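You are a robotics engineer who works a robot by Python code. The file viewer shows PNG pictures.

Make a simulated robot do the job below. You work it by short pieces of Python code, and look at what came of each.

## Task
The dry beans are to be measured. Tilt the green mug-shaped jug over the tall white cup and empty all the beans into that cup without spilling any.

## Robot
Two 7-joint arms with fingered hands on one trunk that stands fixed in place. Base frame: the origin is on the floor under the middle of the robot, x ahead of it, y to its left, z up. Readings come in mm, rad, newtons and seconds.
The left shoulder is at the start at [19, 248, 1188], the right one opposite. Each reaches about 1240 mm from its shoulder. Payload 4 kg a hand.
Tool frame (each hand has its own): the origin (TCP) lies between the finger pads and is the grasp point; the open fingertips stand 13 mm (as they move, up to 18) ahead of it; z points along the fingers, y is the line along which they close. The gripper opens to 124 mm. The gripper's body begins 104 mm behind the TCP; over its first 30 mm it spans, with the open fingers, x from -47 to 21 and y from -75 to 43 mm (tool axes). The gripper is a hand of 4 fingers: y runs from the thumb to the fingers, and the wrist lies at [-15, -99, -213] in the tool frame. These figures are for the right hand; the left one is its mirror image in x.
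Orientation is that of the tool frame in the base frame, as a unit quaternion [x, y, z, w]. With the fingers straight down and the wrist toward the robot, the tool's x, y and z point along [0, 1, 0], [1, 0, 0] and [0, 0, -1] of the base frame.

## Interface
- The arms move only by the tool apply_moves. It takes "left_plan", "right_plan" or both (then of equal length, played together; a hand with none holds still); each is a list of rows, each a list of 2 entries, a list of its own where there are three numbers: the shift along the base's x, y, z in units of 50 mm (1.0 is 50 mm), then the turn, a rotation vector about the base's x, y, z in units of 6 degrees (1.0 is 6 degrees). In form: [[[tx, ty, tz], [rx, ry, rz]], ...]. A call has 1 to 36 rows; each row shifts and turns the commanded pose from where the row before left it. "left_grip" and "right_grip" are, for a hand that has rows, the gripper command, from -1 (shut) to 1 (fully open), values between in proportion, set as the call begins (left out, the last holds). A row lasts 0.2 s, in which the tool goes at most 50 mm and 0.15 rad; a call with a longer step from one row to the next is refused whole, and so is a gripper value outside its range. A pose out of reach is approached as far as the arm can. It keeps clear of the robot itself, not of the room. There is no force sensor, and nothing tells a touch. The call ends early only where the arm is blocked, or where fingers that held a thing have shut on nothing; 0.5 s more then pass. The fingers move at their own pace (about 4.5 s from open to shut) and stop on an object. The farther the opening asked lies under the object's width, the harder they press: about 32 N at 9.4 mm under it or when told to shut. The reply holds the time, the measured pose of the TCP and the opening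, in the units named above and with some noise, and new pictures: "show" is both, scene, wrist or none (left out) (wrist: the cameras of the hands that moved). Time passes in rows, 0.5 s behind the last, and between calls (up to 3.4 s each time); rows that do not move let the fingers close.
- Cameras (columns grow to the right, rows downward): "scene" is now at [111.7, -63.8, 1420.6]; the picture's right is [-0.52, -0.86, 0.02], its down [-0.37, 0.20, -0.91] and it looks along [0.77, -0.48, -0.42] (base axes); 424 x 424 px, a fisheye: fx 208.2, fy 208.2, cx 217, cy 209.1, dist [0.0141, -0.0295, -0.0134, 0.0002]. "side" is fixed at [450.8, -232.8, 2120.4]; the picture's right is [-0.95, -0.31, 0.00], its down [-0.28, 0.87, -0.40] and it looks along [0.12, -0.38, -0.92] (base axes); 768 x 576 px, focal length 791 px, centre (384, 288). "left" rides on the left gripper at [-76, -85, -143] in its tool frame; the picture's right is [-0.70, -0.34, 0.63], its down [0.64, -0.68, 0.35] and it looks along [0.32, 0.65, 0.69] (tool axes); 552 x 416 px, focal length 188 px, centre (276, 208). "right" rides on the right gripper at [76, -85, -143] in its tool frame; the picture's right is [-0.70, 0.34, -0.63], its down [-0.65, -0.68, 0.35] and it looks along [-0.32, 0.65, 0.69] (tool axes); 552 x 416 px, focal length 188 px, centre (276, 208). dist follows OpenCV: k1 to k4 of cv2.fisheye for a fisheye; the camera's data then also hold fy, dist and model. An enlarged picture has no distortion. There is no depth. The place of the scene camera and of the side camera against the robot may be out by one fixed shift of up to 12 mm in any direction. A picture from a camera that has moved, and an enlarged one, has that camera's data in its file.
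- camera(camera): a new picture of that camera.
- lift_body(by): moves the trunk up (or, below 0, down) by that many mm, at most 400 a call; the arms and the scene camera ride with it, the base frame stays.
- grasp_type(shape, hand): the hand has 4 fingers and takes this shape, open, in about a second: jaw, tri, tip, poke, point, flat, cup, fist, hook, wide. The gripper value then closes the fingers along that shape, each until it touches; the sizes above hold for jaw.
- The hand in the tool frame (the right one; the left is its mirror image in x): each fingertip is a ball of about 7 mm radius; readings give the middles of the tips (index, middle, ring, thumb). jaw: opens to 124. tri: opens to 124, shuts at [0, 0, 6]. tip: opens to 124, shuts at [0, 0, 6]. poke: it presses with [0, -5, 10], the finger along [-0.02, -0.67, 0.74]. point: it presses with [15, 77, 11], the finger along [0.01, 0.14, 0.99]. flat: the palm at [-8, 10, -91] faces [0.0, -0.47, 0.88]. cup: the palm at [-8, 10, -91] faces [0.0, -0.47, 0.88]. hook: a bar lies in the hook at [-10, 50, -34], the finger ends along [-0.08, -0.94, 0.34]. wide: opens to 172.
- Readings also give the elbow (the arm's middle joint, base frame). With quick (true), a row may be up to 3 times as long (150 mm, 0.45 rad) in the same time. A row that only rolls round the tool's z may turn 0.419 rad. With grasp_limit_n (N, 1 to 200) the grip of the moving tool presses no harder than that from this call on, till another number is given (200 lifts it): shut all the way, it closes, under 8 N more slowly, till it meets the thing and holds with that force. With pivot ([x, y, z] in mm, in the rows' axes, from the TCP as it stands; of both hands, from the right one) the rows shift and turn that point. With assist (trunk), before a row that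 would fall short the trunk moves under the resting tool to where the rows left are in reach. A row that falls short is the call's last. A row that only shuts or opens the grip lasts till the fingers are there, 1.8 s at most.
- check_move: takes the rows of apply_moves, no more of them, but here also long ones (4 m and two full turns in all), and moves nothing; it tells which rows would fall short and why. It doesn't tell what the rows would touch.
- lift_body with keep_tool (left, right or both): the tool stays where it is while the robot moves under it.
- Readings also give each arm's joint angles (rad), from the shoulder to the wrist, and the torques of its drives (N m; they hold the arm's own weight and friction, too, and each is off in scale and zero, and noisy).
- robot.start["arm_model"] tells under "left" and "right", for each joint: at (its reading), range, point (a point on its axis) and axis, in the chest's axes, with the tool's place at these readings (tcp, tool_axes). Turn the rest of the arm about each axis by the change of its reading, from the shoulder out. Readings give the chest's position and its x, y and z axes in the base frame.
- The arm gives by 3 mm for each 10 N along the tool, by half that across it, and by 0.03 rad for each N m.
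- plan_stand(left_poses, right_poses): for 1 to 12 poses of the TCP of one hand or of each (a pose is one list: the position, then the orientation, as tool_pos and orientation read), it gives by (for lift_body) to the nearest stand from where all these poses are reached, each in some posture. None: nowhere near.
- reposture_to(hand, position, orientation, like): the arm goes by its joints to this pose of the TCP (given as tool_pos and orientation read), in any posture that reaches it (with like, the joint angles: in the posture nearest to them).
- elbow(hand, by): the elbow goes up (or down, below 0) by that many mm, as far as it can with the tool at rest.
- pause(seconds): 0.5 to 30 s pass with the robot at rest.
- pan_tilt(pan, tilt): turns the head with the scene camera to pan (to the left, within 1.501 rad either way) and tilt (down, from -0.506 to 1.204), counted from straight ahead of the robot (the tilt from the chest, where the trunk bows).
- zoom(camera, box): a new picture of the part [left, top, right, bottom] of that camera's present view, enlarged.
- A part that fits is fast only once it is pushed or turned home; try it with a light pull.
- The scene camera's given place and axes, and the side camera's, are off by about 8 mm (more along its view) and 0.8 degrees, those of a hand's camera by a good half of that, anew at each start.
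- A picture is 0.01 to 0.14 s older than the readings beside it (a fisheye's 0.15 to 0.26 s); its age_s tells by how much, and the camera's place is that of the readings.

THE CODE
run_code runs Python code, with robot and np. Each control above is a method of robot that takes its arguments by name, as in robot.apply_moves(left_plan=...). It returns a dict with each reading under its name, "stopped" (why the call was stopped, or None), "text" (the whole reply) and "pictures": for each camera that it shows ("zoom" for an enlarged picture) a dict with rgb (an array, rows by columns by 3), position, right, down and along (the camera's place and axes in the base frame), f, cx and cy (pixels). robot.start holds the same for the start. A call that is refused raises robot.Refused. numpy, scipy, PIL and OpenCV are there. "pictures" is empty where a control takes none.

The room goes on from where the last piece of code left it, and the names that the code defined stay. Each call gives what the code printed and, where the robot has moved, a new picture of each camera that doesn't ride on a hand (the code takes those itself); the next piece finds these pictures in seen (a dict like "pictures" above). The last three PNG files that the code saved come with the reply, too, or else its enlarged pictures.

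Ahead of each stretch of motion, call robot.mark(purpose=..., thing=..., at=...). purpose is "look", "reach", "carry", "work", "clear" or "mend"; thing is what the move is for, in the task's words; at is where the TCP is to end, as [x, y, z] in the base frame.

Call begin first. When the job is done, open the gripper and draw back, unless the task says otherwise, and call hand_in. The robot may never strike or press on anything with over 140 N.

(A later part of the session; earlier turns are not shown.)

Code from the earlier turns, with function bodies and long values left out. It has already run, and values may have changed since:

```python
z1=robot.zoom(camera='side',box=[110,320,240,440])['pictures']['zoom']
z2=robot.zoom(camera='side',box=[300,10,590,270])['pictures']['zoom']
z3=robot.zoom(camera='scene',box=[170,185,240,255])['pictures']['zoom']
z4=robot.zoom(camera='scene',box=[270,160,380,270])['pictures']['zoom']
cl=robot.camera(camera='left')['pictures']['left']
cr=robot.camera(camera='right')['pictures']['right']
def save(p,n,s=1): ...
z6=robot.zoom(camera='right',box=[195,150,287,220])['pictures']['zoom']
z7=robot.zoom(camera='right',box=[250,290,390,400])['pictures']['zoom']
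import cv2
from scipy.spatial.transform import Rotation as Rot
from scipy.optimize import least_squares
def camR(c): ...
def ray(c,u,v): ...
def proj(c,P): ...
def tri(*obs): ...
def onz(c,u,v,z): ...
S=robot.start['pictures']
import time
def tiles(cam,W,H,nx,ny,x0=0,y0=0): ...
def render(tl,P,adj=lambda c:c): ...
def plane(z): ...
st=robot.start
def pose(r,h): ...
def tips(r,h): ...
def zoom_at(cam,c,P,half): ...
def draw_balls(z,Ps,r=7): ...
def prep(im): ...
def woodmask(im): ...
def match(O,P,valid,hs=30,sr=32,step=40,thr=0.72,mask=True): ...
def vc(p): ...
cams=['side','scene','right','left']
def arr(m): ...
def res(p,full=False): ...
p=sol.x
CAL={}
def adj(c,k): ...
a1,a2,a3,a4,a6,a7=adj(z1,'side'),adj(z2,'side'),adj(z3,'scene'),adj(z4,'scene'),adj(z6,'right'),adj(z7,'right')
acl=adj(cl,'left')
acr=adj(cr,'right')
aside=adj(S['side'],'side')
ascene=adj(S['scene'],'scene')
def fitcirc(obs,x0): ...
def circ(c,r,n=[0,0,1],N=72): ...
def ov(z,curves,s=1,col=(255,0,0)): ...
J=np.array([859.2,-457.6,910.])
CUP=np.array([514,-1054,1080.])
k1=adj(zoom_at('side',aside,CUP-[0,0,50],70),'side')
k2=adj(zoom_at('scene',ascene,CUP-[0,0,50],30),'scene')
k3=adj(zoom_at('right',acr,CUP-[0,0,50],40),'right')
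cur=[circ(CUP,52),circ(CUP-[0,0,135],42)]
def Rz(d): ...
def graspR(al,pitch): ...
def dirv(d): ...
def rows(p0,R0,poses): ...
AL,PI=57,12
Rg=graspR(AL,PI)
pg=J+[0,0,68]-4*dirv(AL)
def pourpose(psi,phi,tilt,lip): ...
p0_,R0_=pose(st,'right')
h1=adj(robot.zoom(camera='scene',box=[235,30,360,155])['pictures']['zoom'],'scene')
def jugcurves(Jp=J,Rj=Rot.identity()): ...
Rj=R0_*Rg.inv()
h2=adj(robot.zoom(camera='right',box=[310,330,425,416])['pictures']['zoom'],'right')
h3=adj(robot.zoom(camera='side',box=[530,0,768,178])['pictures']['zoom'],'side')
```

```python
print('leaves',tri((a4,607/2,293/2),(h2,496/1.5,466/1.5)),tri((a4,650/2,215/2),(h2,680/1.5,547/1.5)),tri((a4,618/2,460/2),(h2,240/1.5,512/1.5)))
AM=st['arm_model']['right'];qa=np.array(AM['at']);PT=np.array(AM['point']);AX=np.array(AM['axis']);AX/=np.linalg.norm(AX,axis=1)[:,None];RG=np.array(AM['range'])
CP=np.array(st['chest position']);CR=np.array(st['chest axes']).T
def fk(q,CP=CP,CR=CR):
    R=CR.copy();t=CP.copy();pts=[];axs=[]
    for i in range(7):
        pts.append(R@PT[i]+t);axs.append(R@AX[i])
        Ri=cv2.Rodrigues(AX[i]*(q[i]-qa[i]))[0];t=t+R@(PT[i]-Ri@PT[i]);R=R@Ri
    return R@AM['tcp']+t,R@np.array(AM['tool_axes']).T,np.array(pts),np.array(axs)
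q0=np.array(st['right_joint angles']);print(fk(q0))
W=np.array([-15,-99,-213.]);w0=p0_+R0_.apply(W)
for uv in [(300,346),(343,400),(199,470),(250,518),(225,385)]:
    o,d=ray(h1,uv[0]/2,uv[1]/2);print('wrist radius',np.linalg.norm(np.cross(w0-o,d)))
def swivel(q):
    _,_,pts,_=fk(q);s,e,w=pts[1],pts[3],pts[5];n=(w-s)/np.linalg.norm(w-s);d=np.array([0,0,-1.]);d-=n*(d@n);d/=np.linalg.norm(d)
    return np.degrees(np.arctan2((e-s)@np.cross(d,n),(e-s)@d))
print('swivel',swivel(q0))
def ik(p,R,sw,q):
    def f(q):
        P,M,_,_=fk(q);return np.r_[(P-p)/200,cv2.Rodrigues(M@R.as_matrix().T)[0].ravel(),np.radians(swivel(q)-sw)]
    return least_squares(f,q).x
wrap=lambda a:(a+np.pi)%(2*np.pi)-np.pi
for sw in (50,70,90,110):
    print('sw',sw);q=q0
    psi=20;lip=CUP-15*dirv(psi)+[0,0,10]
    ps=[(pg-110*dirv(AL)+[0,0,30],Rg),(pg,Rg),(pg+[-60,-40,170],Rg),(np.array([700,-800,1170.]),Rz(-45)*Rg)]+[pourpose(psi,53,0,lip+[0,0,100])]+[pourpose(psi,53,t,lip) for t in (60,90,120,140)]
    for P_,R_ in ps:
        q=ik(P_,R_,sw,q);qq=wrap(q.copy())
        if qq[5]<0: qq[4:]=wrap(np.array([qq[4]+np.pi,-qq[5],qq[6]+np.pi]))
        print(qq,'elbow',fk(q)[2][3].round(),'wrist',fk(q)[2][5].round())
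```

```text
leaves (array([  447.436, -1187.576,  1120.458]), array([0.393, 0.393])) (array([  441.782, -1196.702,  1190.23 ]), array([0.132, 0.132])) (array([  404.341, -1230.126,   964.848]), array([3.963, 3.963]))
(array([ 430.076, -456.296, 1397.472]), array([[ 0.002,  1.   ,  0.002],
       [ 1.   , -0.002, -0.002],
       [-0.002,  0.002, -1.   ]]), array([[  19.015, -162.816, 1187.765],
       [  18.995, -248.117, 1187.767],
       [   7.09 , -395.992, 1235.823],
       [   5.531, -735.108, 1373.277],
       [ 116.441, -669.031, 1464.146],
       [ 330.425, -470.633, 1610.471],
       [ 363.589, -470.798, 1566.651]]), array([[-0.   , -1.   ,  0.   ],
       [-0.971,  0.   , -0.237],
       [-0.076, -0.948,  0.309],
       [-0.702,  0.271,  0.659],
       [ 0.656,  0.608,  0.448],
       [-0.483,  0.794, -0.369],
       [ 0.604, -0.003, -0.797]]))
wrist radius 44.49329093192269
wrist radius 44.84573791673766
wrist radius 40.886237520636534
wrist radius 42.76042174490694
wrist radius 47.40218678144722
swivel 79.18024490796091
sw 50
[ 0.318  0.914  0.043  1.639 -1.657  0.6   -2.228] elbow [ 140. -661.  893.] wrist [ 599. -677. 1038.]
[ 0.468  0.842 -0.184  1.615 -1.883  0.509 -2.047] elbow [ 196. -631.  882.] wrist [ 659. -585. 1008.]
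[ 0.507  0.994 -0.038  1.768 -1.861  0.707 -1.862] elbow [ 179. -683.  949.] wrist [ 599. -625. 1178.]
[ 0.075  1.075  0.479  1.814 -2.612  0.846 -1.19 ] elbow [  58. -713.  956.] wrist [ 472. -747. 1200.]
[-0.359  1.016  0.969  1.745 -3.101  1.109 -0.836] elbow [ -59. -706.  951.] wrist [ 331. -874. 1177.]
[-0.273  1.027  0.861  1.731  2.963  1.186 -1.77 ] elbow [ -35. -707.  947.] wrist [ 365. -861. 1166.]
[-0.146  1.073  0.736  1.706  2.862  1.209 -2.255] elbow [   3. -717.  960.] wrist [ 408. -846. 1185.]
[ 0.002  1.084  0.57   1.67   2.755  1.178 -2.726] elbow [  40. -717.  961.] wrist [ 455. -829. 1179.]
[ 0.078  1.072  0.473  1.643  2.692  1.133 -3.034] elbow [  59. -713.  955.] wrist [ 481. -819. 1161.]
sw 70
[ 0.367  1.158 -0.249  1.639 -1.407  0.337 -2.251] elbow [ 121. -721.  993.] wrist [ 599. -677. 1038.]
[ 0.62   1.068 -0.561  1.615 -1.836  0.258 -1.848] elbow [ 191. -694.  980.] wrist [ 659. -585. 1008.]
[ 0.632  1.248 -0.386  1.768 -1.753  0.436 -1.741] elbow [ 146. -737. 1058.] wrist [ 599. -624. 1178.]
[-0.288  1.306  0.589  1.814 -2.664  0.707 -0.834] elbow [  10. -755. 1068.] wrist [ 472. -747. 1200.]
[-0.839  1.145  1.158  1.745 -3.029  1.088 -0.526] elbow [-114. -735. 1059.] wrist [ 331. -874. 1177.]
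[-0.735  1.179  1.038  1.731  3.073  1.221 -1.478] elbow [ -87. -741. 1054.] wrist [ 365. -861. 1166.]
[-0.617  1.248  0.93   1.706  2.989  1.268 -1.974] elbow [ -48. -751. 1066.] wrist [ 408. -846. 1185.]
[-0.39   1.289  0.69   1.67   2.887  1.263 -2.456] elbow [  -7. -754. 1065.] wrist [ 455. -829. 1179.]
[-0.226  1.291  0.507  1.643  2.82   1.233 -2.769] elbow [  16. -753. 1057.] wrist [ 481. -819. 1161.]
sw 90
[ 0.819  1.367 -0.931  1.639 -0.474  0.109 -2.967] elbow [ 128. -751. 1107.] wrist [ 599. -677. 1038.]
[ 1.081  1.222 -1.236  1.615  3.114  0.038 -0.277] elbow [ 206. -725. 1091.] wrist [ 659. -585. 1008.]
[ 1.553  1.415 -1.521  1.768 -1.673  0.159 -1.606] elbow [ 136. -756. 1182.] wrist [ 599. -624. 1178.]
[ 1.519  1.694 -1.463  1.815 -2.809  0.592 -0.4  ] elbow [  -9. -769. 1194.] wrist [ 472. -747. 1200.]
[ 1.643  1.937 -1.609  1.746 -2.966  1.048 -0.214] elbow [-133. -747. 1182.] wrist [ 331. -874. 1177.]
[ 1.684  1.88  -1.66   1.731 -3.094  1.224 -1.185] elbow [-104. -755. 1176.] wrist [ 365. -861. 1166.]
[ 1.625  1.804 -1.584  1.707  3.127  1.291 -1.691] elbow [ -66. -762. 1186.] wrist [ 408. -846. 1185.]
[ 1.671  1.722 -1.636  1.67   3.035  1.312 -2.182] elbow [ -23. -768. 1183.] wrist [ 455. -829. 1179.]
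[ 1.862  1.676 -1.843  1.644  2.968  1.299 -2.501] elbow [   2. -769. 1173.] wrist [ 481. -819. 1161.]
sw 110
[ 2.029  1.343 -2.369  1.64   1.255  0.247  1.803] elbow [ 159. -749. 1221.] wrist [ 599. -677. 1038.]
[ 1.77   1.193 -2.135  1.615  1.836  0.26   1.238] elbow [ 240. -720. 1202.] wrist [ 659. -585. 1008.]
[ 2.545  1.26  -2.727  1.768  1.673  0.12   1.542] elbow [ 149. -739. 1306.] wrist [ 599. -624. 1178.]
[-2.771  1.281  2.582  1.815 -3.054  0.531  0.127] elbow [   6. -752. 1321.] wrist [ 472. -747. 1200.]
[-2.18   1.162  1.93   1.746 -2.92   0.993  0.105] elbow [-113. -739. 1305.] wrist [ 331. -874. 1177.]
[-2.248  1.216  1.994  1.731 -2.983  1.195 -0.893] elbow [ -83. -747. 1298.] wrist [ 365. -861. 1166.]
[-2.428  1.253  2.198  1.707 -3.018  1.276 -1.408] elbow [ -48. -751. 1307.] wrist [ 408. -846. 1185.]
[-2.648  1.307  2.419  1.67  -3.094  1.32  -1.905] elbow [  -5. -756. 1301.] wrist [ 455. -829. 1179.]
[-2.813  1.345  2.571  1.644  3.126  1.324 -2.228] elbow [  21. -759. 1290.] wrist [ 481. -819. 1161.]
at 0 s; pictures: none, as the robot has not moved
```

```python
t=time.time()
def canon(q):
    qq=wrap(q.copy())
    if qq[5]<0: qq[4:]=wrap(np.array([qq[4]+np.pi,-qq[5],qq[6]+np.pi]))
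    for i in (4,6):
        if qq[i]>1: qq[i]-=2*np.pi
    return qq
for phi in (35,53):
  for psi in (0,25,50,75):
    for sw in (55,75):
        q=np.array([-0.4,1.1,0.9,1.7,-2.9,1.0,-0.8]);lip=CUP-15*dirv(psi)+[0,0,10];o=[]
        for tl in (0,90,140):
            q=ik(*pourpose(psi,phi,tl,lip+[0,0,100 if tl==0 else 0]),sw,q);o.append(canon(q)[[0,4,5,6]].round(2))
            if tl==90:w=fk(q)[2][5].round()
        print(phi,psi,sw,*o,w)
print(time.time()-t)
```

```text
35 0 55 [-0.46 -3.12  1.18 -0.73] [ 0.15 -3.26  1.72 -2.22] [ 0.72 -3.62  1.71 -2.98] [ 486. -849. 1254.]
35 0 75 [-0.98 -3.03  1.16 -0.43] [-0.42 -2.99  1.71 -1.97] [ 1.01 -3.31  1.78 -2.78] [ 486. -849. 1254.]
35 25 55 [-0.59 -2.57  0.7  -1.19] [-0.25 -2.98  1.31 -2.41] [ 0.24 -3.41  1.39 -3.08] [ 402. -880. 1254.]
35 25 75 [-1.08 -2.66  0.56 -0.8 ] [-1.   -2.83  1.25 -2.14] [ 0.01 -3.21  1.44 -2.82] [ 402. -880. 1254.]
35 50 55 [-0.57 -1.49  0.62 -2.25] [-0.46 -2.54  0.91 -2.79] [-0.18 -3.1   0.99 -3.24] [ 339. -944. 1254.]
35 50 75 [-1.07 -1.12  0.4  -2.37] [-1.15 -2.48  0.76 -2.52] [-0.78 -3.06  0.97 -2.92] [ 339. -944. 1254.]
35 75 55 [-0.09 -0.88  1.09 -2.94] [-0.49 -1.79  0.76 -3.54] [-0.44 -2.47  0.59 -3.74] [  309. -1028.  1254.]
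35 75 75 [-0.61 -0.5   1.01 -3.06] [-1.19 -1.54  0.54 -3.5 ] [-1.02 -2.64  0.44 -3.29] [  309. -1028.  1254.]
53 0 55 [-0.26 -3.34  1.52 -0.61] [ 0.06 -3.6   1.6  -2.14] [ 0.37 -3.74  1.47 -2.94] [ 486. -822. 1185.]
53 0 75 [-0.8  -3.14  1.55 -0.33] [-0.34 -3.35  1.68 -1.89] [ 0.39 -3.49  1.58 -2.72] [ 486. -822. 1185.]
53 25 55 [-0.5  -3.    1.   -0.82] [-0.3  -3.33  1.13 -2.21] [-0.06 -3.51  1.07 -2.98] [ 391. -856. 1185.]
53 25 75 [-1.01 -2.97  0.96 -0.49] [-0.85 -3.23  1.17 -1.91] [-0.49 -3.41  1.16 -2.7 ] [ 391. -856. 1185.]
53 50 55 [-0.57 -2.29  0.59 -1.46] [-0.48 -2.88  0.62 -2.5 ] [-0.36 -3.13  0.59 -3.17] [ 318. -926. 1185.]
53 50 75 [-1.07 -2.36  0.41 -1.11] [-1.02 -3.03  0.57 -2.04] [-0.87 -3.31  0.61 -2.69] [ 318. -926. 1185.]
53 75 55 [-0.46 -1.24  0.71 -2.53] [-0.51 -1.58  0.42 -3.71] [-0.5  -1.68  0.29 -4.46] [  283. -1021.  1185.]
53 75 75 [-0.99 -0.81  0.54 -2.7 ] [-1.04 -1.18  0.19 -3.85] [-0.99 -1.38  0.04 -4.52] [  283. -1021.  1185.]
0.9342491626739502
at 0 s; pictures: none, as the robot has not moved
```

```python
e0=np.array(st['right_elbow']);n=(w0-e0)/np.linalg.norm(w0-e0)
for uv in [(800,588),(700,800),(425,410),(380,595),(610,500),(560,705)]:
    o,d=ray(h1,uv[0]/2,uv[1]/2);c=np.cross(n,d);s_=np.linalg.lstsq(np.stack([n,-d],1),o-e0,rcond=None)[0];print('forearm r',round(abs((o-e0)@c)/np.linalg.norm(c)),'at',round(s_[0]))
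def interp(p0,R0,p1,R1,n):
    rv=(R1*R0.inv()).as_rotvec();return [(p0+(p1-p0)*s,Rot.from_rotvec(rv*s)*R0) for s in np.arange(1,n+1)/n]
def track(q,P_,R_,dz=0,k0=0):
    for it in range(6):
        P,M,pts,axs=fk(q);Jm=np.vstack([np.cross(axs,P-pts).T/1000,axs.T])
        e=np.r_[(P_-[0,0,dz]-P)/1000,cv2.Rodrigues(R_.as_matrix()@M.T)[0].ravel()]
        Ji=Jm.T@np.linalg.inv(Jm@Jm.T+1e-5*np.eye(6));q=q+Ji@e
        if it==0:q=q+k0*(np.eye(7)-Ji@Jm)@(RG.mean(1)-q)
    return q
ppre=pg-110*dirv(AL)+[0,0,45]
for dz,sw in ((0,85),(120,80)):
  qpre=ik(ppre-[0,0,dz],Rg,sw,np.array([0.45,1.2,-0.4,1.64,1.0,-0.3,1.5]));print('dz',dz,qpre)
  for s in np.linspace(0,1,9):
      P,M,pts,_=fk(q0+(qpre-q0)*s);print('  ',(P+[0,0,dz]).round(),(pts[3]+[0,0,dz]).round(),(pts[5]+[0,0,dz]).round())
  for k0 in (0,0.05):
    psi=12;lip=CUP-15*dirv(psi)+[0,0,10]
    ps=[(ppre,Rg),(pg,Rg),(pg+[-60,-40,170],Rg),(np.array([700,-800,1170.]),Rz(-45)*Rg)]+[pourpose(psi,53,0,lip+[0,0,120])]+[pourpose(psi,53,t,lip) for t in (60,90,120,140)]
    q=qpre.copy();print('k0',k0)
    for a,b in zip(ps[:-1],ps[1:]):
        for P_,R_ in interp(*a,*b,20): q=track(q,P_,R_,dz,k0)
        print(q,(fk(q)[2][3]+[0,0,dz]).round(),round(swivel(q)))
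h4=adj(robot.zoom(camera='scene',box=[344,200,424,280])['pictures']['zoom'],'scene');save(h4,'a.png',2)
```

```text
forearm r 50 at 168
forearm r 44 at 62
forearm r 43 at 402
forearm r 36 at 337
forearm r 46 at 279
forearm r 38 at 182
dz 0 [ 0.651  1.336 -0.691  1.648  2.157 -0.159  0.647]
   [ 430. -456. 1397.] [   6. -735. 1373.] [ 330. -471. 1610.]
   [ 434. -383. 1398.] [  11. -748. 1336.] [ 372. -532. 1570.]
   [ 460. -363. 1460.] [  19. -758. 1297.] [ 412. -587. 1516.]
   [ 526. -419. 1517.] [  30. -764. 1259.] [ 450. -632. 1453.]
   [ 622. -519. 1505.] [  44. -768. 1221.] [ 486. -666. 1380.]
   [ 713. -604. 1408.] [  60. -768. 1185.] [ 520. -687. 1302.]
   [ 774. -635. 1263.] [  79. -765. 1150.] [ 551. -696. 1219.]
   [ 797. -608. 1124.] [ 101. -758. 1117.] [ 577. -692. 1136.]
   [ 797. -553. 1023.] [ 124. -749. 1086.] [ 599. -677. 1053.]
k0 0
[ 1.322  1.237 -1.547  1.615  2.023  0.096  0.893] [ 215. -727. 1129.] 97
[ 2.325  1.351 -2.419  1.769  2.463  0.009  0.665] [ 141. -750. 1256.] 102
[ 3.182  1.051 -3.622  1.815  2.953  0.546  0.679] [  52. -708. 1431.] 130
[ 3.171  0.85  -3.992  1.769  3.585  0.969  0.7  ] [  47. -657. 1510.] 151
[ 2.673  0.615 -3.999  1.736  3.775  0.941  0.071] [ 240. -571. 1532.] -178
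[ 2.468  0.448 -4.051  1.688  3.906  0.858 -0.311] [ 336. -500. 1517.] -161
[ 2.262  0.32  -4.119  1.626  4.002  0.78  -0.69 ] [ 417. -441. 1464.] -146
[ 2.128  0.258 -4.171  1.585  4.04   0.734 -0.932] [ 459. -411. 1414.] -137
k0 0.05
[ 0.567  1.02  -0.46   1.615  1.306 -0.314  1.239] [ 190. -683.  957.] 66
[ 0.513  1.045 -0.089  1.768  1.303 -0.655  1.304] [ 171. -696.  969.] 54
[ 0.354  0.774  0.551  1.814  0.503 -1.031  1.554] [ 158. -625.  856.] 24
[ 0.744  0.47   1.028  1.769 -0.421 -1.026  1.324] [ 323. -512.  856.] -22
[ 0.65   0.474  0.961  1.735 -0.637 -0.931  0.557] [ 292. -512.  831.] -15
[ 0.634  0.532  0.836  1.688 -0.739 -0.933  0.208] [ 281. -535.  841.] -8
[ 0.544  0.642  0.669  1.626 -0.779 -0.974 -0.062] [ 237. -578.  848.] 7
[ 0.459  0.741  0.545  1.585 -0.763 -1.016 -0.222] [ 197. -613.  861.] 19
dz 120 [ 0.402  1.18  -0.497  1.554  2.444 -0.179  0.182]
   [ 430. -456. 1517.] [   6. -735. 1493.] [ 330. -471. 1730.]
   [ 434. -382. 1518.] [  17. -750. 1447.] [ 379. -540. 1684.]
   [ 461. -371. 1586.] [  30. -761. 1399.] [ 425. -601. 1622.]
   [ 535. -446. 1642.] [  44. -767. 1351.] [ 468. -651. 1546.]
   [ 641. -568. 1611.] [  59. -768. 1303.] [ 507. -687. 1458.]
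   [ 740. -665. 1479.] [  74. -764. 1255.] [ 540. -708. 1361.]
   [ 799. -686. 1294.] [  90. -755. 1208.] [ 567. -713. 1259.]
   [ 811. -634. 1129.] [ 107. -741. 1162.] [ 587. -702. 1155.]
   [ 797. -553. 1023.] [ 124. -722. 1118.] [ 599. -677. 1053.]
k0 0
[ 0.645  1.06  -0.798  1.498  2.36  -0.048  0.238] [ 197. -689. 1094.] 79
[ 1.223  1.386 -1.373  1.735  2.533  0.014  0.382] [ 143. -753. 1264.] 94
[ 1.507  1.67  -1.686  1.791  3.07   0.563  0.018] [   3. -769. 1305.] 99
[ 1.502  1.868 -1.71   1.744  3.22   1.219  0.079] [ -99. -756. 1316.] 101
[ 1.3    1.784 -1.608  1.696  3.183  1.402 -0.837] [ -52. -764. 1329.] 107
[ 1.259  1.718 -1.511  1.658  3.128  1.473 -1.399] [ -18. -768. 1324.] 104
[ 1.232  1.629 -1.465  1.593  3.04   1.494 -1.929] [  26. -769. 1309.] 102
[ 1.22   1.569 -1.464  1.543  2.981  1.479 -2.259] [  55. -768. 1297.] 102
k0 0.05
[ 0.417  0.849 -0.323  1.498  1.533 -0.306  0.799] [ 180. -631.  992.] 57
[ 0.341  0.921 -0.013  1.735  1.316 -0.581  1.119] [ 146. -662. 1017.] 51
[ 0.264  0.6    0.615  1.791  0.478 -0.889  1.419] [ 139. -559.  907.] 19
[ 0.719  0.32   1.181  1.744 -0.386 -0.812  1.234] [ 332. -444.  939.] -29
[ 0.635  0.317  1.106  1.696 -0.678 -0.698  0.548] [ 302. -442.  915.] -23
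[ 0.605  0.365  0.977  1.658 -0.836 -0.711  0.25 ] [ 289. -462.  917.] -16
[ 0.489  0.476  0.783  1.593 -0.932 -0.79   0.037] [ 236. -509.  912.] -1
[ 0.384  0.594  0.625  1.543 -0.931 -0.877 -0.089] [ 187. -557.  923.] 14
at 0 s; pictures: a.png
```

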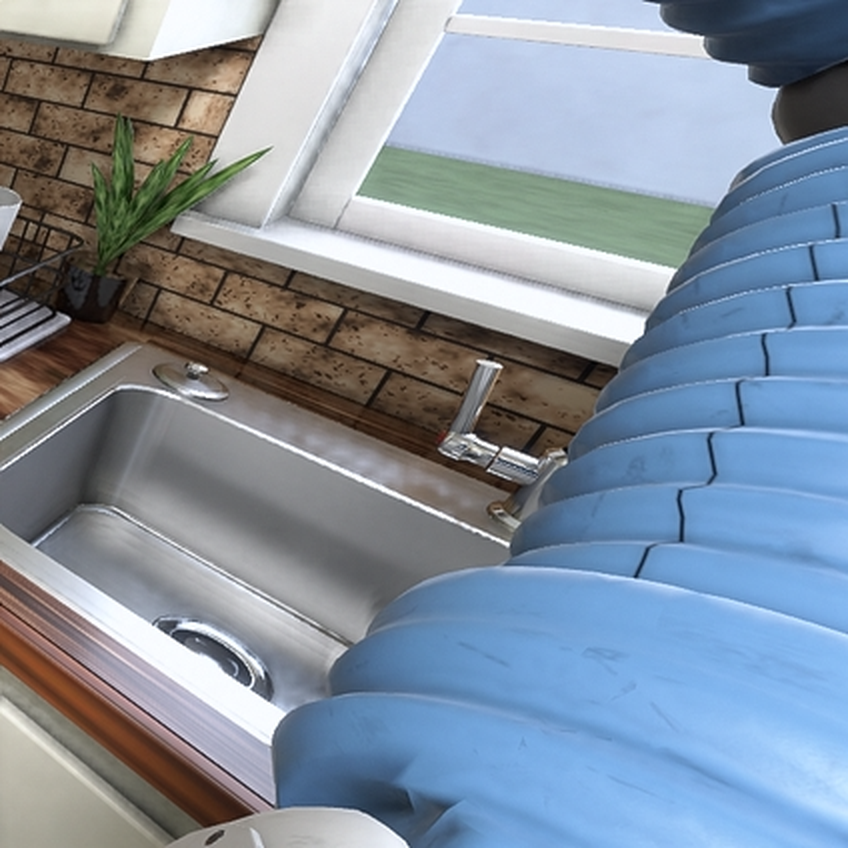

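```python
from scipy.interpolate import PchipInterpolator,CubicSpline
def setgrasp(al,pi,h=68,back=4):
    global AL,PI,Rg,pg
    AL,PI=al,pi;Rg=graspR(AL,PI);pg=J+[0,0,h]-back*dirv(AL)
t=time.time()
for pi_,dz,sw in ((16,0,75),(20,0,75),(20,0,85),(16,100,65),(20,100,65),(20,100,75)):
  setgrasp(55,pi_);ppre=pg-105*dirv(AL)+[0,0,45]
  qpre=ik(ppre-[0,0,dz],Rg,sw,np.array([0.45,1.2,-0.4,1.64,1.0,-0.3,1.5]));print('==',pi_,dz,sw,qpre,(fk(qpre)[2][3]+[0,0,dz]).round())
  for k0 in (0,0.005):
    psi=10;phi=45;lip=CUP-15*dirv(psi)+[0,0,10]
    ps=[(ppre,Rg),(pg,Rg),(pg+[-40,-120,150],Rz(-20)*Rg),(np.array([680,-820,1185.]),Rz(-55)*Rg)]+[pourpose(psi,phi,20,lip+[0,0,115])]+[pourpose(psi,phi,t,lip) for t in (90,140)]
    q=qpre.copy();print('k0',k0)
    for a,b in zip(ps[:-1],ps[1:]):
        for P_,R_ in interp(*a,*b,20): q=track(q,P_,R_,dz,k0)
        print(q.round(2),(fk(q)[2][3]+[0,0,dz]).round(),round(swivel(q)))
```

```text
== 16 0 75 [ 0.444  1.239 -0.362  1.689  1.483 -0.321  1.187] [ 121. -736. 1034.]
k0 0
[ 0.56  1.01 -0.42  1.64  1.11 -0.41  1.38] [ 191. -679.  951.] 64
[ 0.48  1.08 -0.09  1.8   0.7  -0.74  1.84] [ 157. -705.  977.] 57
[ 0.1   1.1   0.46  1.86  0.35 -1.08  2.09] [  65. -720.  971.] 51
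[-0.19  1.06  0.94  1.75  0.03 -1.36  1.81] [ -13. -717.  961.] 44
[-0.52  1.37  0.8   1.63 -0.03 -1.56  1.14] [  -1. -763. 1109.] 74
[-0.69  1.64  0.64  1.49 -0.03 -1.6   0.62] [  80. -765. 1212.] 96
k0 0.005
[ 0.55  0.99 -0.39  1.64  1.11 -0.42  1.36] [ 191. -675.  944.] 62
[ 0.47  1.03 -0.05  1.8   0.71 -0.77  1.78] [ 164. -693.  958.] 53
[ 0.2   1.01  0.46  1.86  0.33 -1.12  1.97] [  93. -697.  932.] 43
[-0.    0.99  0.89  1.75 -0.04 -1.36  1.68] [  30. -698.  924.] 34
[-0.21  1.29  0.62  1.63 -0.14 -1.55  1.02] [  16. -753. 1058.] 65
[-0.37  1.72  0.22  1.49  0.07 -1.59  0.71] [  86. -761. 1252.] 104
== 20 0 75 [ 0.479  1.249 -0.382  1.695  1.408 -0.385  1.233] [ 124. -737. 1041.]
k0 0
[ 0.59  1.02 -0.44  1.65  1.07 -0.47  1.4 ] [ 196. -682.  960.] 64
[ 0.53  1.13 -0.17  1.79  0.73 -0.78  1.84] [ 157. -716. 1004.] 60
[ 0.05  1.19  0.45  1.86  0.42 -1.11  2.12] [  53. -738. 1012.] 57
[-0.22  1.11  0.94  1.74  0.07 -1.42  1.8 ] [ -15. -726.  983.] 46
[-0.55  1.41  0.79  1.6  -0.03 -1.62  1.14] [   9. -766. 1128.] 77
[-0.72  1.67  0.62  1.46 -0.05 -1.63  0.62] [  90. -764. 1219.] 99
k0 0.005
[ 0.58  1.   -0.41  1.65  1.07 -0.49  1.38] [ 196. -679.  953.] 63
[ 0.52  1.08 -0.11  1.79  0.73 -0.81  1.78] [ 164. -705.  984.] 56
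[ 0.17  1.09  0.44  1.86  0.39 -1.16  2.  ] [  79. -717.  969.] 48
[-0.04  1.04  0.88  1.74 -0.   -1.42  1.68] [  22. -711.  947.] 38
[-0.25  1.34  0.58  1.6  -0.12 -1.61  1.04] [  20. -759. 1085.] 70
[-0.44  1.76  0.22  1.46  0.07 -1.63  0.73] [ 100. -757. 1266.] 108
== 20 0 85 [ 0.734  1.356 -0.75   1.695  1.462 -0.251  1.292] [ 126. -751. 1101.]
k0 0
[ 0.74  1.13 -0.71  1.65  1.03 -0.35  1.57] [ 196. -708. 1018.] 75
[ 0.66  1.28 -0.42  1.79  0.71 -0.67  2.03] [ 141. -742. 1072.] 72
[ 0.45  1.84 -0.52  1.86  0.45 -0.81  2.89] [  -1. -754. 1313.] 105
[ 0.43  2.16 -0.86  1.74  0.62 -1.01  2.89] [ -60. -695. 1445.] 128
[-0.25  2.32 -0.58  1.6   0.81 -1.22  2.05] [ 146. -644. 1502.] 155
[-0.66  2.5  -0.54  1.46  0.88 -1.24  1.44] [ 303. -576. 1477.] 176
k0 0.005
[ 0.71  1.11 -0.66  1.65  1.04 -0.37  1.54] [ 196. -705. 1009.] 73
[ 0.6   1.23 -0.32  1.79  0.72 -0.71  1.96] [ 146. -734. 1048.] 68
[-0.04  1.26  0.48  1.86  0.43 -1.08  2.2 ] [  39. -748. 1041.] 62
[-0.17  1.09  0.92  1.74  0.05 -1.42  1.77] [  -5. -722.  973.] 44
[-0.37  1.38  0.66  1.6  -0.07 -1.61  1.09] [  14. -763. 1105.] 73
[-0.5   1.72  0.33  1.46  0.02 -1.63  0.68] [  95. -760. 1247.] 104
== 16 100 65 [ 0.278  1.038 -0.175  1.621  1.514 -0.367  0.933] [ 116. -693. 1034.]
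k0 0
[ 0.42  0.86 -0.3   1.56  1.2  -0.38  1.1 ] [ 180. -634.  977.] 56
[ 0.34  0.84  0.09  1.77  0.65 -0.73  1.61] [ 154. -636.  967.] 44
[ 0.17  0.8   0.51  1.86  0.22 -1.02  1.85] [  93. -633.  944.] 34
[-0.08  0.87  0.88  1.76 -0.11 -1.25  1.76] [   3. -664.  974.] 36
[-0.35  1.27  0.57  1.62 -0.15 -1.53  1.21] [  -6. -750. 1149.] 73
[-0.61  1.79  0.21  1.46  0.15 -1.6   0.95] [ 119. -755. 1360.] 117
k0 0.005
[ 0.42  0.84 -0.28  1.56  1.2  -0.39  1.08] [ 180. -630.  972.] 55
[ 0.34  0.8   0.11  1.77  0.66 -0.75  1.57] [ 159. -626.  956.] 41
[ 0.22  0.73  0.54  1.86  0.22 -1.04  1.76] [ 116. -609.  924.] 28
[ 0.07  0.78  0.89  1.76 -0.17 -1.23  1.61] [  52. -635.  940.] 25
[-0.09  1.09  0.52  1.62 -0.32 -1.48  1.  ] [  22. -719. 1063.] 56
[ 0.23  1.3  -0.1   1.46 -0.37 -1.54  0.47] [  81. -748. 1152.] 76
== 20 100 65 [ 0.294  1.049 -0.18   1.633  1.402 -0.424  1.013] [ 120. -696. 1040.]
k0 0
[ 0.43  0.86 -0.29  1.57  1.12 -0.45  1.14] [ 184. -634.  979.] 55
[ 0.36  0.88  0.05  1.77  0.66 -0.78  1.62] [ 156. -650.  986.] 47
[ 0.14  0.87  0.48  1.86  0.26 -1.08  1.88] [  83. -658.  971.] 39
[-0.13  0.93  0.87  1.75 -0.07 -1.32  1.77] [  -7. -681.  999.] 40
[-0.4   1.34  0.53  1.59 -0.1  -1.59  1.25] [   4. -758. 1182.] 79
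[-0.69  1.82  0.23  1.43  0.16 -1.63  0.96] [ 137. -750. 1367.] 120
k0 0.005
[ 0.43  0.84 -0.27  1.57  1.12 -0.47  1.13] [ 184. -630.  974.] 54
[ 0.36  0.85  0.07  1.77  0.66 -0.8   1.58] [ 161. -640.  974.] 44
[ 0.2   0.8   0.51  1.86  0.25 -1.1   1.78] [ 106. -633.  947.] 33
[ 0.03  0.84  0.86  1.75 -0.14 -1.31  1.63] [  39. -655.  962.] 30
[-0.11  1.17  0.46  1.59 -0.29 -1.55  1.04] [  23. -732. 1095.] 62
[ 0.29  1.31 -0.2   1.43 -0.4  -1.57  0.47] [  88. -748. 1158.] 78
== 20 100 75 [ 0.369  1.166 -0.371  1.633  1.469 -0.293  1.063] [ 120. -721. 1093.]
k0 0
[ 0.48  0.94 -0.42  1.57  1.11 -0.37  1.25] [ 185. -659. 1013.] 63
[ 0.36  0.97 -0.03  1.77  0.65 -0.72  1.72] [ 145. -675. 1017.] 53
[ 0.08  0.95  0.46  1.86  0.27 -1.05  1.99] [  61. -681. 1001.] 46
[-0.21  0.97  0.87  1.75 -0.03 -1.32  1.84] [ -27. -693. 1019.] 45
[-0.5   1.37  0.59  1.59 -0.06 -1.59  1.29] [   2. -762. 1202.] 82
[-0.74  1.78  0.33  1.43  0.1  -1.64  0.91] [ 128. -754. 1348.] 116
k0 0.005
[ 0.47  0.92 -0.4   1.57  1.11 -0.38  1.23] [ 185. -655. 1007.] 62
[ 0.36  0.92  0.01  1.77  0.65 -0.75  1.67] [ 150. -663. 1001.] 50
[ 0.15  0.86  0.49  1.86  0.26 -1.08  1.87] [  86. -654.  968.] 38
[-0.03  0.88  0.86  1.75 -0.11 -1.31  1.68] [  20. -665.  975.] 34
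[-0.17  1.21  0.46  1.59 -0.25 -1.56  1.09] [  16. -740. 1116.] 67
[ 0.31  1.33 -0.25  1.43 -0.38 -1.58  0.49] [  88. -751. 1169.] 80
at 0 s; pictures: none, as the robot has not moved
```

```python
def seg(a,b,r,n=4): return [list(np.array(a)+(np.array(b)-np.array(a))*s)+[r] for s in np.linspace(0,1,n)]
def handmodel(w=124):
    h=w/2+7;s=[]
    for x,xb,z in ((8,14,6),(-9,-10,6),(-25,-36,1)):
        s+=seg([x,h,z],[(x+xb)/2,52+(h-35)*.7,-42],10)+seg([(x+xb)/2,52+(h-35)*.7,-42],[xb,35,-88],12)+seg([xb,33,-88],[xb*.7-4,-30,-135],15)
    s+=seg([0,-h,4],[2,-40-(h-35)*.5,-55],11)+seg([2,-40-(h-35)*.5,-65],[5,-28,-110],18)
    s+=seg([-15,-45,-145],[-15,-70,-175],36,2)+[[-15,-99,-213,47],[79,-91,-150,27]]+seg([15,-60,-160],[70,-88,-150],10,3)
    return np.array(s,float)
def dbox(P,lo,hi):
    q=np.maximum(np.array(lo)-P,P-np.array(hi));return np.linalg.norm(np.maximum(q,0),axis=1)+np.minimum(q.max(1),0)
def dcyl(P,c,r):
    a=np.linalg.norm(P[:,:2]-np.array(c[:2]),axis=1)-r;b=P[:,2]-c[2];return np.hypot(np.maximum(a,0),np.maximum(b,0))+np.minimum(np.maximum(a,b),0)
def dtube(P,c,r):
    return np.hypot(np.linalg.norm(P[:,:2]-np.array(c[:2]),axis=1)-r,np.maximum(P[:,2]-c[2],0))-1
OBS={'cabF':lambda P:dbox(P,[855,-1300,1292],[1200,600,2300]),'hdlF':lambda P:dbox(P,[815,-600,1380],[860,-450,1560]),'cabR':lambda P:dbox(P,[357,-1300,1292],[1200,-936,2300]),'hdlR':lambda P:dbox(P,[400,-940,1380],[520,-895,1560]),
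'counter':lambda P:np.minimum(dbox(P,[535,-1300,0],[1200,600,912]),dbox(P,[-900,-1300,0],[1200,-620,915])),'rack':lambda P:dbox(P,[395,-1200,900],[768,-856,1038]),'pink':lambda P:dcyl(P,[628.5,-1072,1102],42),'cup':lambda P:dtube(P,CUP,50.8),
'plant':lambda P:dbox(P,[230,-1260,900],[455,-1165,1200]),'board':lambda P:dbox(P,[620,-345,900],[930,120,965])}
def clear(sph): return {k:(f(sph[:,:3])-sph[:,3]).min() for k,f in OBS.items()}
def handat(p,R,w=124):
    H=handmodel(w);return np.c_[p+R.apply(H[:,:3]),H[:,3]]
def armat(pts): return np.array(seg(pts[1],pts[3],58,8)+seg(pts[3],pts[5],50,8))
def mins(L): return {k:int(min(c[k] for c in L)) for k in L[0]}
setgrasp(55,20)
dz=110
for back,up in ((105,45),(160,70),(200,90)):
  for sw in (84,90):
    ppre=pg-back*dirv(AL)+[0,0,up]
    qpre=ik(ppre-[0,0,dz],Rg,sw,np.array([0.45,1.2,-0.4,1.64,1.4,-0.3,1.1]))
    qs=q0.copy()
    for d in np.linspace(0,dz,12): qs=track(qs,p0_,R0_,d)
    L=[]
    for s in np.linspace(0,1,41):
        P,M,pts,_=fk(qs+(qpre-qs)*s);L.append(clear(np.vstack([handat(P+[0,0,dz],Rot.from_matrix(M)),armat(pts+[0,0,dz])])))
    print(back,sw,qs.round(2),qpre.round(2),mins(L))
    psi=10;phi=45;lip=CUP-15*dirv(psi)+[0,0,10]
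    ps=[(ppre,Rg),(pg,Rg),(pg+[-60,-120,130],Rz(-20)*Rg),(np.array([560,-800,1140.]),Rz(-60)*Rg)]+[pourpose(psi,phi,45,lip+[0,0,50])]+[pourpose(psi,phi,t,lip) for t in (90,140)]
    q=qpre.copy()
    for a,b in zip(ps[:-1],ps[1:]):
        for P_,R_ in interp(*a,*b,20): q=track(q,P_,R_,dz,0)
        print('    ',q.round(2),(fk(q)[2][3]+[0,0,dz]).round(),round(swivel(q)))
```

```text
105 84 [ 0.32  1.66  0.45  2.25 -1.45  1.58 -2.43] [ 0.51  1.25 -0.62  1.62  1.56 -0.17  1.06] {'cabF': 18, 'hdlF': 20, 'cabR': 188, 'hdlR': 176, 'counter': 77, 'rack': 129, 'pink': 321, 'cup': 275, 'plant': 372, 'board': 158}
     [ 0.55  1.   -0.57  1.56  1.08 -0.28  1.36] [ 188. -676. 1054.] 70
     [ 0.26  1.03 -0.04  1.81  0.6  -0.64  1.84] [ 113. -693. 1043.] 59
     [-0.26  0.81  0.7   2.09  0.19 -1.09  2.06] [ -55. -643.  965.] 47
     [-0.46  1.12  0.82  1.71 -0.03 -1.42  1.75] [ -58. -727. 1108.] 63
     [-0.64  1.41  0.66  1.59 -0.02 -1.59  1.36] [   2. -765. 1231.] 86
     [-0.84  1.76  0.45  1.42  0.07 -1.64  0.89] [ 125. -756. 1343.] 114
105 90 [ 0.32  1.66  0.45  2.25 -1.45  1.58 -2.43] [ 0.68  1.31 -0.87  1.62  1.65 -0.09  1.04] {'cabF': 21, 'hdlF': 24, 'cabR': 186, 'hdlR': 176, 'counter': 77, 'rack': 133, 'pink': 321, 'cup': 274, 'plant': 370, 'board': 158}
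     [ 0.61  1.05 -0.69  1.56  1.01 -0.22  1.49] [ 192. -688. 1078.] 75
     [ 0.27  1.1  -0.11  1.81  0.56 -0.6   1.95] [ 109. -710. 1073.] 65
     [-0.33  0.87  0.71  2.09  0.18 -1.07  2.15] [ -71. -661.  993.] 52
     [-0.55  1.15  0.86  1.71  0.   -1.42  1.8 ] [ -66. -734. 1129.] 67
     [-0.73  1.42  0.72  1.59  0.   -1.59  1.38] [   2. -766. 1241.] 88
     [-0.9   1.73  0.54  1.42  0.04 -1.64  0.87] [ 121. -758. 1333.] 112
160 84 [ 0.32  1.66  0.45  2.25 -1.45  1.58 -2.43] [ 0.3   1.3  -0.38  1.64  1.87 -0.22  0.77] {'cabF': 30, 'hdlF': 16, 'cabR': 179, 'hdlR': 169, 'counter': 99, 'rack': 113, 'pink': 281, 'cup': 245, 'plant': 374, 'board': 208}
     [ 0.54  1.   -0.56  1.56  1.08 -0.29  1.34] [ 188. -675. 1050.] 69
     [ 0.26  1.02 -0.03  1.81  0.6  -0.65  1.83] [ 113. -691. 1039.] 59
     [-0.25  0.81  0.7   2.09  0.19 -1.09  2.05] [ -53. -640.  962.] 46
     [-0.45  1.11  0.82  1.71 -0.04 -1.42  1.74] [ -57. -727. 1105.] 63
     [-0.63  1.41  0.65  1.59 -0.02 -1.59  1.35] [   2. -765. 1229.] 86
     [-0.83  1.76  0.43  1.42  0.08 -1.64  0.9 ] [ 126. -756. 1344.] 114
160 90 [ 0.32  1.66  0.45  2.25 -1.45  1.58 -2.43] [ 0.45  1.37 -0.6   1.64  2.11 -0.15  0.59] {'cabF': 28, 'hdlF': 16, 'cabR': 177, 'hdlR': 168, 'counter': 99, 'rack': 116, 'pink': 281, 'cup': 244, 'plant': 373, 'board': 208}
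     [ 1.42  1.17 -1.83  1.56  2.17  0.2   0.73] [ 247. -714. 1244.] 106
     [ 2.08  1.38 -2.36  1.81  3.06  0.44  0.01] [ 139. -754. 1329.] 106
     [ 2.19  1.96 -2.18  2.1   3.28  1.   -0.45] [-114. -740. 1186.] 82
     [ 2.    1.86 -1.96  1.71  3.31  1.4  -1.08] [ -84. -756. 1241.] 86
     [ 1.86  1.67 -1.96  1.59  3.22  1.59 -1.67] [   6. -769. 1280.] 95
     [ 1.78  1.47 -2.04  1.42  3.08  1.64 -2.36] [ 107. -762. 1296.] 104
200 84 [ 0.32  1.66  0.45  2.25 -1.45  1.58 -2.43] [ 0.12  1.33 -0.17  1.64  2.02 -0.27  0.62] {'cabF': 36, 'hdlF': 21, 'cabR': 167, 'hdlR': 159, 'counter': 119, 'rack': 99, 'pink': 255, 'cup': 221, 'plant': 368, 'board': 246}
     [ 0.54  1.   -0.56  1.56  1.08 -0.28  1.35] [ 188. -676. 1052.] 70
     [ 0.26  1.03 -0.04  1.81  0.6  -0.65  1.83] [ 113. -692. 1041.] 59
     [-0.25  0.81  0.7   2.09  0.19 -1.09  2.06] [ -54. -641.  964.] 47
     [-0.46  1.12  0.82  1.71 -0.03 -1.42  1.74] [ -58. -727. 1107.] 63
     [-0.63  1.41  0.65  1.59 -0.02 -1.59  1.36] [   2. -765. 1230.] 86
     [-0.83  1.76  0.44  1.42  0.07 -1.64  0.9 ] [ 126. -756. 1344.] 114
200 90 [ 0.32  1.66  0.45  2.25 -1.45  1.58 -2.43] [ 0.21  1.4  -0.33  1.64  2.28 -0.2   0.44] {'cabF': 36, 'hdlF': 20, 'cabR': 164, 'hdlR': 159, 'counter': 119, 'rack': 99, 'pink': 255, 'cup': 221, 'plant': 363, 'board': 246}
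     [ 0.63  1.06 -0.73  1.56  0.99 -0.21  1.53] [ 194. -691. 1086.] 76
     [ 0.28  1.12 -0.14  1.81  0.55 -0.59  1.99] [ 108. -715. 1083.] 67
     [-0.36  0.89  0.71  2.09  0.18 -1.07  2.18] [ -76. -668. 1003.] 54
     [-0.58  1.16  0.87  1.71  0.01 -1.42  1.82] [ -68. -736. 1137.] 68
     [-0.76  1.43  0.75  1.59  0.01 -1.59  1.39] [   2. -766. 1245.] 89
     [-0.92  1.73  0.57  1.42  0.03 -1.64  0.86] [ 120. -759. 1330.] 111
at 0 s; pictures: none, as the robot has not moved
```

```python
def spline(keys,ts):
    keys=np.array(keys,float);return PchipInterpolator(keys[:,0],keys[:,1:])(ts)
def ease(n):
    s=np.arange(1,n+1)/n;return 0.35*s+0.65*(0.5-0.5*np.cos(np.pi*s))
HJ=110.7
def jugspheres(Jp,Rj):
    cs=[circ([0,0,HJ],44.3,N=37)]+[circ([0,0,h],42.6,N=37) for h in np.arange(12,105,8)]+[circ([0,0,0],34,N=37)]
    s=np.c_[Jp+Rj.apply(np.vstack(cs)),np.zeros(37*len(cs))]
    return np.vstack([s,np.c_[jugcurves(Jp,Rj)[3],np.full(8,6.5)]])
def jugpose(lip,psi,tilt,phi):
    Rj=Rot.from_rotvec(np.radians(tilt)*dirv(psi+90))*Rz(psi-phi-AL)
    return np.array(lip)-Rj.apply([0,0,HJ]+44.3*dirv(AL+phi)),Rj
def toolof(Jp,Rj): return Jp+Rj.apply(pg-J),Rj*Rg
phi=45;psi=10
ppre=pg-85*dirv(AL)+[0,0,32]
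pmid=np.array([690,-555,1120.]);Rmid=graspR(45,22)
lip0=J+[0,0,HJ]+44.3*dirv(AL+phi);lipP=CUP-15*dirv(psi)
keys=[[0,*lip0,100,0],[4,*(lip0+[-3,-6,45]),100,0],[12,790,-590,1165,84,0],[22,640,-800,1200,58,3],[29,540,-950,1180,33,22],[36,*(lipP+[0,0,58]),psi,48]]
for swg in (72,78,82):
    qg=ik(pg-[0,0,dz],Rg,swg,np.array([0.6,1.05,-0.7,1.56,1.0,-0.22,1.5]));q=qg.copy();print('grasp',qg.round(2),(fk(q)[2][3]+[0,0,dz]).round())
    for P_,R_ in interp(pg,Rg,ppre,Rg,10)+interp(ppre,Rg,pmid,Rmid,15): q=track(q,P_,R_,dz)
    qm=q.copy();print(' mid',qm.round(2),swivel(qm),(fk(q)[2][3]+[0,0,dz]).round())
    L=[]
    for s in np.linspace(0,1,41):
        P,M,pts,_=fk(qs+(qm-qs)*s);L.append(clear(np.vstack([handat(P+[0,0,dz],Rot.from_matrix(M)),armat(pts+[0,0,dz])])))
    print(' ',mins(L))
    q=qg.copy();L=[]
    for i,k in enumerate(spline(keys,np.arange(1,37))):
        jp=jugpose(k[:3],k[3],k[4],phi);P_,R_=toolof(*jp);q=track(q,P_,R_,dz)
        if i>3:L.append(clear(np.vstack([handat(P_,R_,85),armat(fk(q)[2]+[0,0,dz]),jugspheres(*jp)])))
        if i%5==0:print('    ',q.round(2),(fk(q)[2][3]+[0,0,dz]).round(),round(swivel(q)),P_.round())
    print(' ',mins(L))
```

```text
grasp [ 0.57  1.03 -0.62  1.56  1.06 -0.25  1.41] [ 190. -682. 1064.]
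 mid [-0.32  1.33  0.3   1.99  0.73 -0.41  1.97] 81.86355158868075 [  12. -756. 1180.]
  {'cabF': 99, 'hdlF': 83, 'cabR': 224, 'hdlR': 217, 'counter': 171, 'rack': 196, 'pink': 370, 'cup': 333, 'plant': 382, 'board': 209}
     [ 0.58  1.03 -0.61  1.57  1.05 -0.27  1.42] [ 190. -684. 1067.] 72 [ 857. -461.  989.]
     [ 0.58  1.1  -0.55  1.63  1.05 -0.33  1.48] [ 175. -703. 1096.] 72 [ 846. -489. 1050.]
     [ 0.33  1.27 -0.27  1.71  0.85 -0.38  1.82] [  98. -743. 1153.] 77 [ 794. -614. 1115.]
     [-0.29  1.33  0.36  1.78  0.67 -0.44  2.05] [  14. -756. 1179.] 79 [ 722. -719. 1143.]
     [-0.48  1.12  0.75  1.85  0.63 -0.66  1.92] [ -60. -727. 1108.] 67 [ 629. -820. 1159.]
     [-0.54  1.01  0.92  1.87  0.41 -0.87  1.89] [-101. -705. 1077.] 61 [ 535. -925. 1160.]
     [-0.6   1.05  0.97  1.83  0.17 -1.14  1.86] [-105. -713. 1098.] 63 [  467. -1009.  1156.]
     [-0.66  1.2   0.9   1.7   0.04 -1.43  1.82] [ -69. -743. 1158.] 72 [  436. -1065.  1144.]
  {'cabF': 127, 'hdlF': 187, 'cabR': 30, 'hdlR': 84, 'counter': 55, 'rack': 33, 'pink': 82, 'cup': 0, 'plant': 47, 'board': 84}
grasp [ 0.66  1.08 -0.78  1.56  0.94 -0.19  1.59] [ 196. -695. 1095.]
 mid [-0.41  1.39  0.35  1.99  0.65 -0.37  2.11] 86.22925238784454 [  14. -762. 1210.]
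  {'cabF': 101, 'hdlF': 88, 'cabR': 222, 'hdlR': 216, 'counter': 171, 'rack': 199, 'pink': 370, 'cup': 333, 'plant': 384, 'board': 209}
     [ 0.67  1.09 -0.77  1.57  0.95 -0.2   1.6 ] [ 195. -697. 1099.] 78 [ 857. -461.  989.]
     [ 0.69  1.16 -0.74  1.63  0.97 -0.26  1.64] [ 178. -716. 1132.] 79 [ 846. -489. 1050.]
     [ 0.44  1.35 -0.45  1.71  0.75 -0.32  1.99] [  99. -752. 1190.] 83 [ 794. -614. 1115.]
     [-0.37  1.37  0.4   1.78  0.62 -0.41  2.15] [  14. -761. 1202.] 83 [ 722. -719. 1143.]
     [-0.54  1.15  0.77  1.85  0.61 -0.63  1.98] [ -64. -733. 1125.] 70 [ 629. -820. 1159.]
     [-0.6   1.04  0.94  1.87  0.41 -0.86  1.93] [-108. -710. 1093.] 63 [ 535. -925. 1160.]
     [-0.65  1.07  0.99  1.83  0.18 -1.13  1.9 ] [-111. -718. 1113.] 65 [  467. -1009.  1156.]
     [-0.72  1.21  0.93  1.7   0.06 -1.43  1.85] [ -71. -746. 1171.] 74 [  436. -1065.  1144.]
  {'cabF': 127, 'hdlF': 187, 'cabR': 30, 'hdlR': 84, 'counter': 55, 'rack': 33, 'pink': 82, 'cup': 0, 'plant': 47, 'board': 84}
grasp [ 0.74  1.11 -0.9   1.56  0.8  -0.15  1.79] [ 201. -702. 1116.]
 mid [-0.57  1.45  0.46  1.99  0.54 -0.33  2.26] 90.49209330318907 [  18. -766. 1239.]
  {'cabF': 105, 'hdlF': 96, 'cabR': 220, 'hdlR': 215, 'counter': 171, 'rack': 203, 'pink': 370, 'cup': 333, 'plant': 385, 'board': 209}
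     [ 0.76  1.12 -0.9   1.57  0.81 -0.16  1.79] [ 200. -704. 1122.] 82 [ 857. -461.  989.]
     [ 0.81  1.2  -0.9   1.63  0.87 -0.21  1.81] [ 183. -723. 1160.] 84 [ 846. -489. 1050.]
     [ 0.57  1.39 -0.63  1.71  0.66 -0.28  2.14] [ 102. -756. 1215.] 87 [ 794. -614. 1115.]
     [ 0.29  1.7  -0.55  1.78 -0.03 -0.3   3.1 ] [  38. -766. 1351.] 107 [ 722. -719. 1143.]
     [ 0.5   1.91 -0.91  1.85 -0.19 -0.44  3.43] [ -24. -749. 1437.] 119 [ 629. -820. 1159.]
     [ 0.42  2.06 -0.99  1.87 -0.06 -0.64  3.4 ] [ -42. -721. 1509.] 131 [ 535. -925. 1160.]
     [ 0.16  2.17 -0.92  1.83  0.25 -0.85  3.19] [   9. -695. 1566.] 143 [  467. -1009.  1156.]
     [-0.14  2.21 -0.75  1.7   0.63 -1.05  2.88] [  98. -680. 1578.] 153 [  436. -1065.  1144.]
  {'cabF': 127, 'hdlF': 187, 'cabR': 30, 'hdlR': 73, 'counter': 55, 'rack': 33, 'pink': 82, 'cup': 0, 'plant': 47, 'board': 84}
at 0 s; pictures: none, as the robot has not moved
```

```python
def show(r):
    for k in ('stopped','time_s','right_tool_pos','right_orientation','right_gripper_width','right_fingertips','right_joint angles','right_joint torques','right_elbow','chest position','chest axes','left_tool_pos'): print(k,r.get(k))
robot.mark(purpose='reach',thing='green mug-shaped jug',at=[float(v) for v in pg.round()])
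r=robot.lift_body(by=110,keep_tool='both');show(r)
CP2=np.array(r['chest position']);CR2=np.array(r['chest axes']).T
fk.__defaults__=(CP2,CR2)
qs=np.array(r['right_joint angles']);print(fk(qs)[0])
qg=ik(pg,Rg,73,np.array([0.6,1.05,-0.7,1.56,1.0,-0.22,1.5]));q=qg.copy();print('grasp',qg.round(2),fk(q)[2][3].round())
for P_,R_ in interp(pg,Rg,ppre,Rg,10)+interp(ppre,Rg,pmid,Rmid,15): q=track(q,P_,R_)
qm=q.copy();print('mid',qm.round(2),fk(q)[2][3].round())
L=[]
for s in np.linspace(0,1,41):
    P,M,pts,_=fk(qs+(qm-qs)*s);L.append(clear(np.vstack([handat(P,Rot.from_matrix(M)),armat(pts)])))
print(mins(L))
```

```text
stopped None
time_s 2.4
right_tool_pos [435.3, -460.9, 1391.8]
right_orientation [0.707, 0.707, -0.001, -0.001]
right_gripper_width 123.9
right_fingertips [[8.5, 69.1, 5.0], [-9.2, 68.7, 4.6], [-25.9, 69.3, -0.3], [0.6, -69.4, 0.7]]
right_joint angles [0.283, 1.693, 0.426, 2.253, -1.447, 1.545, -2.414]
right_joint torques [12.15, 45.04, 10.48, -10.34, 0.14, -1.44, 0.8]
right_elbow [20.8, -761.9, 1385.7]
chest position [-25.5, -4.8, 1299.6]
chest axes [[1.0, 0.0, -0.0052], [0.0, 1.0, 0.0035], [0.0052, -0.0035, 1.0]]
left_tool_pos [727.8, -73.4, 1378.0]
[ 429.902 -456.296 1396.507]
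grasp [ 0.57  1.02 -0.67  1.54  1.07 -0.24  1.41] [ 190. -681. 1072.]
mid [-0.32  1.37  0.23  1.98  0.68 -0.38  2.04] [  13. -760. 1198.]
{'cabF': 101, 'hdlF': 87, 'cabR': 223, 'hdlR': 216, 'counter': 171, 'rack': 198, 'pink': 370, 'cup': 333, 'plant': 386, 'board': 209}
at 2 s; pictures: scene, side
```

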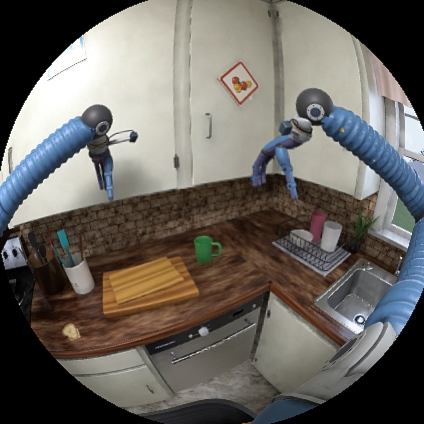

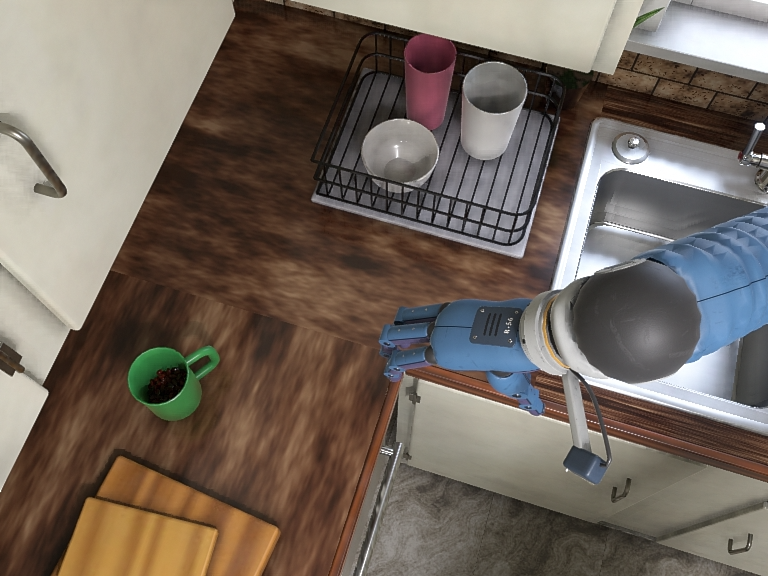

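```python
r=robot.reposture_to(hand='right',position=[float(v) for v in pmid],orientation=[float(v) for v in Rmid.as_quat()],like=[float(v) for v in qm]);show(r)
pc,Rc=pose(r,'right')
ps=[(ppre,Rg),(pg,Rg)]+[toolof(*jugpose(k[:3],k[3],k[4],phi)) for k in spline(keys,np.arange(4,37,4))]+[toolof(*jugpose(lipP+[0,0,12],psi,t,phi)) for t in (90,120,145)]
print(robot.check_move(right_plan=rows(pc,Rc,ps))['text'])
cr2=adj(robot.camera(camera='right')['pictures']['right'],'right');save(ov(cr2,jugcurves(),2),'a.png')
```

```text
stopped None
time_s 9.3
right_tool_pos [690.1, -554.3, 1119.7]
right_orientation [0.766, 0.316, 0.516, -0.216]
right_gripper_width 123.9
right_fingertips [[8.5, 69.1, 5.0], [-9.2, 68.7, 4.6], [-25.9, 69.3, -0.3], [0.6, -69.4, 0.7]]
right_joint angles [-0.321, 1.337, 0.271, 1.995, 0.73, -0.419, 1.979]
right_joint torques [16.18, 48.71, 14.32, 1.74, 0.25, 0.29, 0.73]
right_elbow [8.4, -755.7, 1184.2]
chest position [-24.8, -5.3, 1298.6]
chest axes [[1.0, 0.0, -0.0055], [0.0, 1.0, 0.0039], [0.0055, -0.0039, 1.0]]
left_tool_pos [727.5, -72.0, 1378.7]
every row is in reach
right fingertips at the last pose, as now bent (base frame): [[561.0, -1098.0, 1174.0], [554.0, -1095.0, 1190.0], [552.0, -1089.0, 1206.0], [464.0, -1012.0, 1126.0]]
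at 9 s; pictures: scene, side, a.png
```

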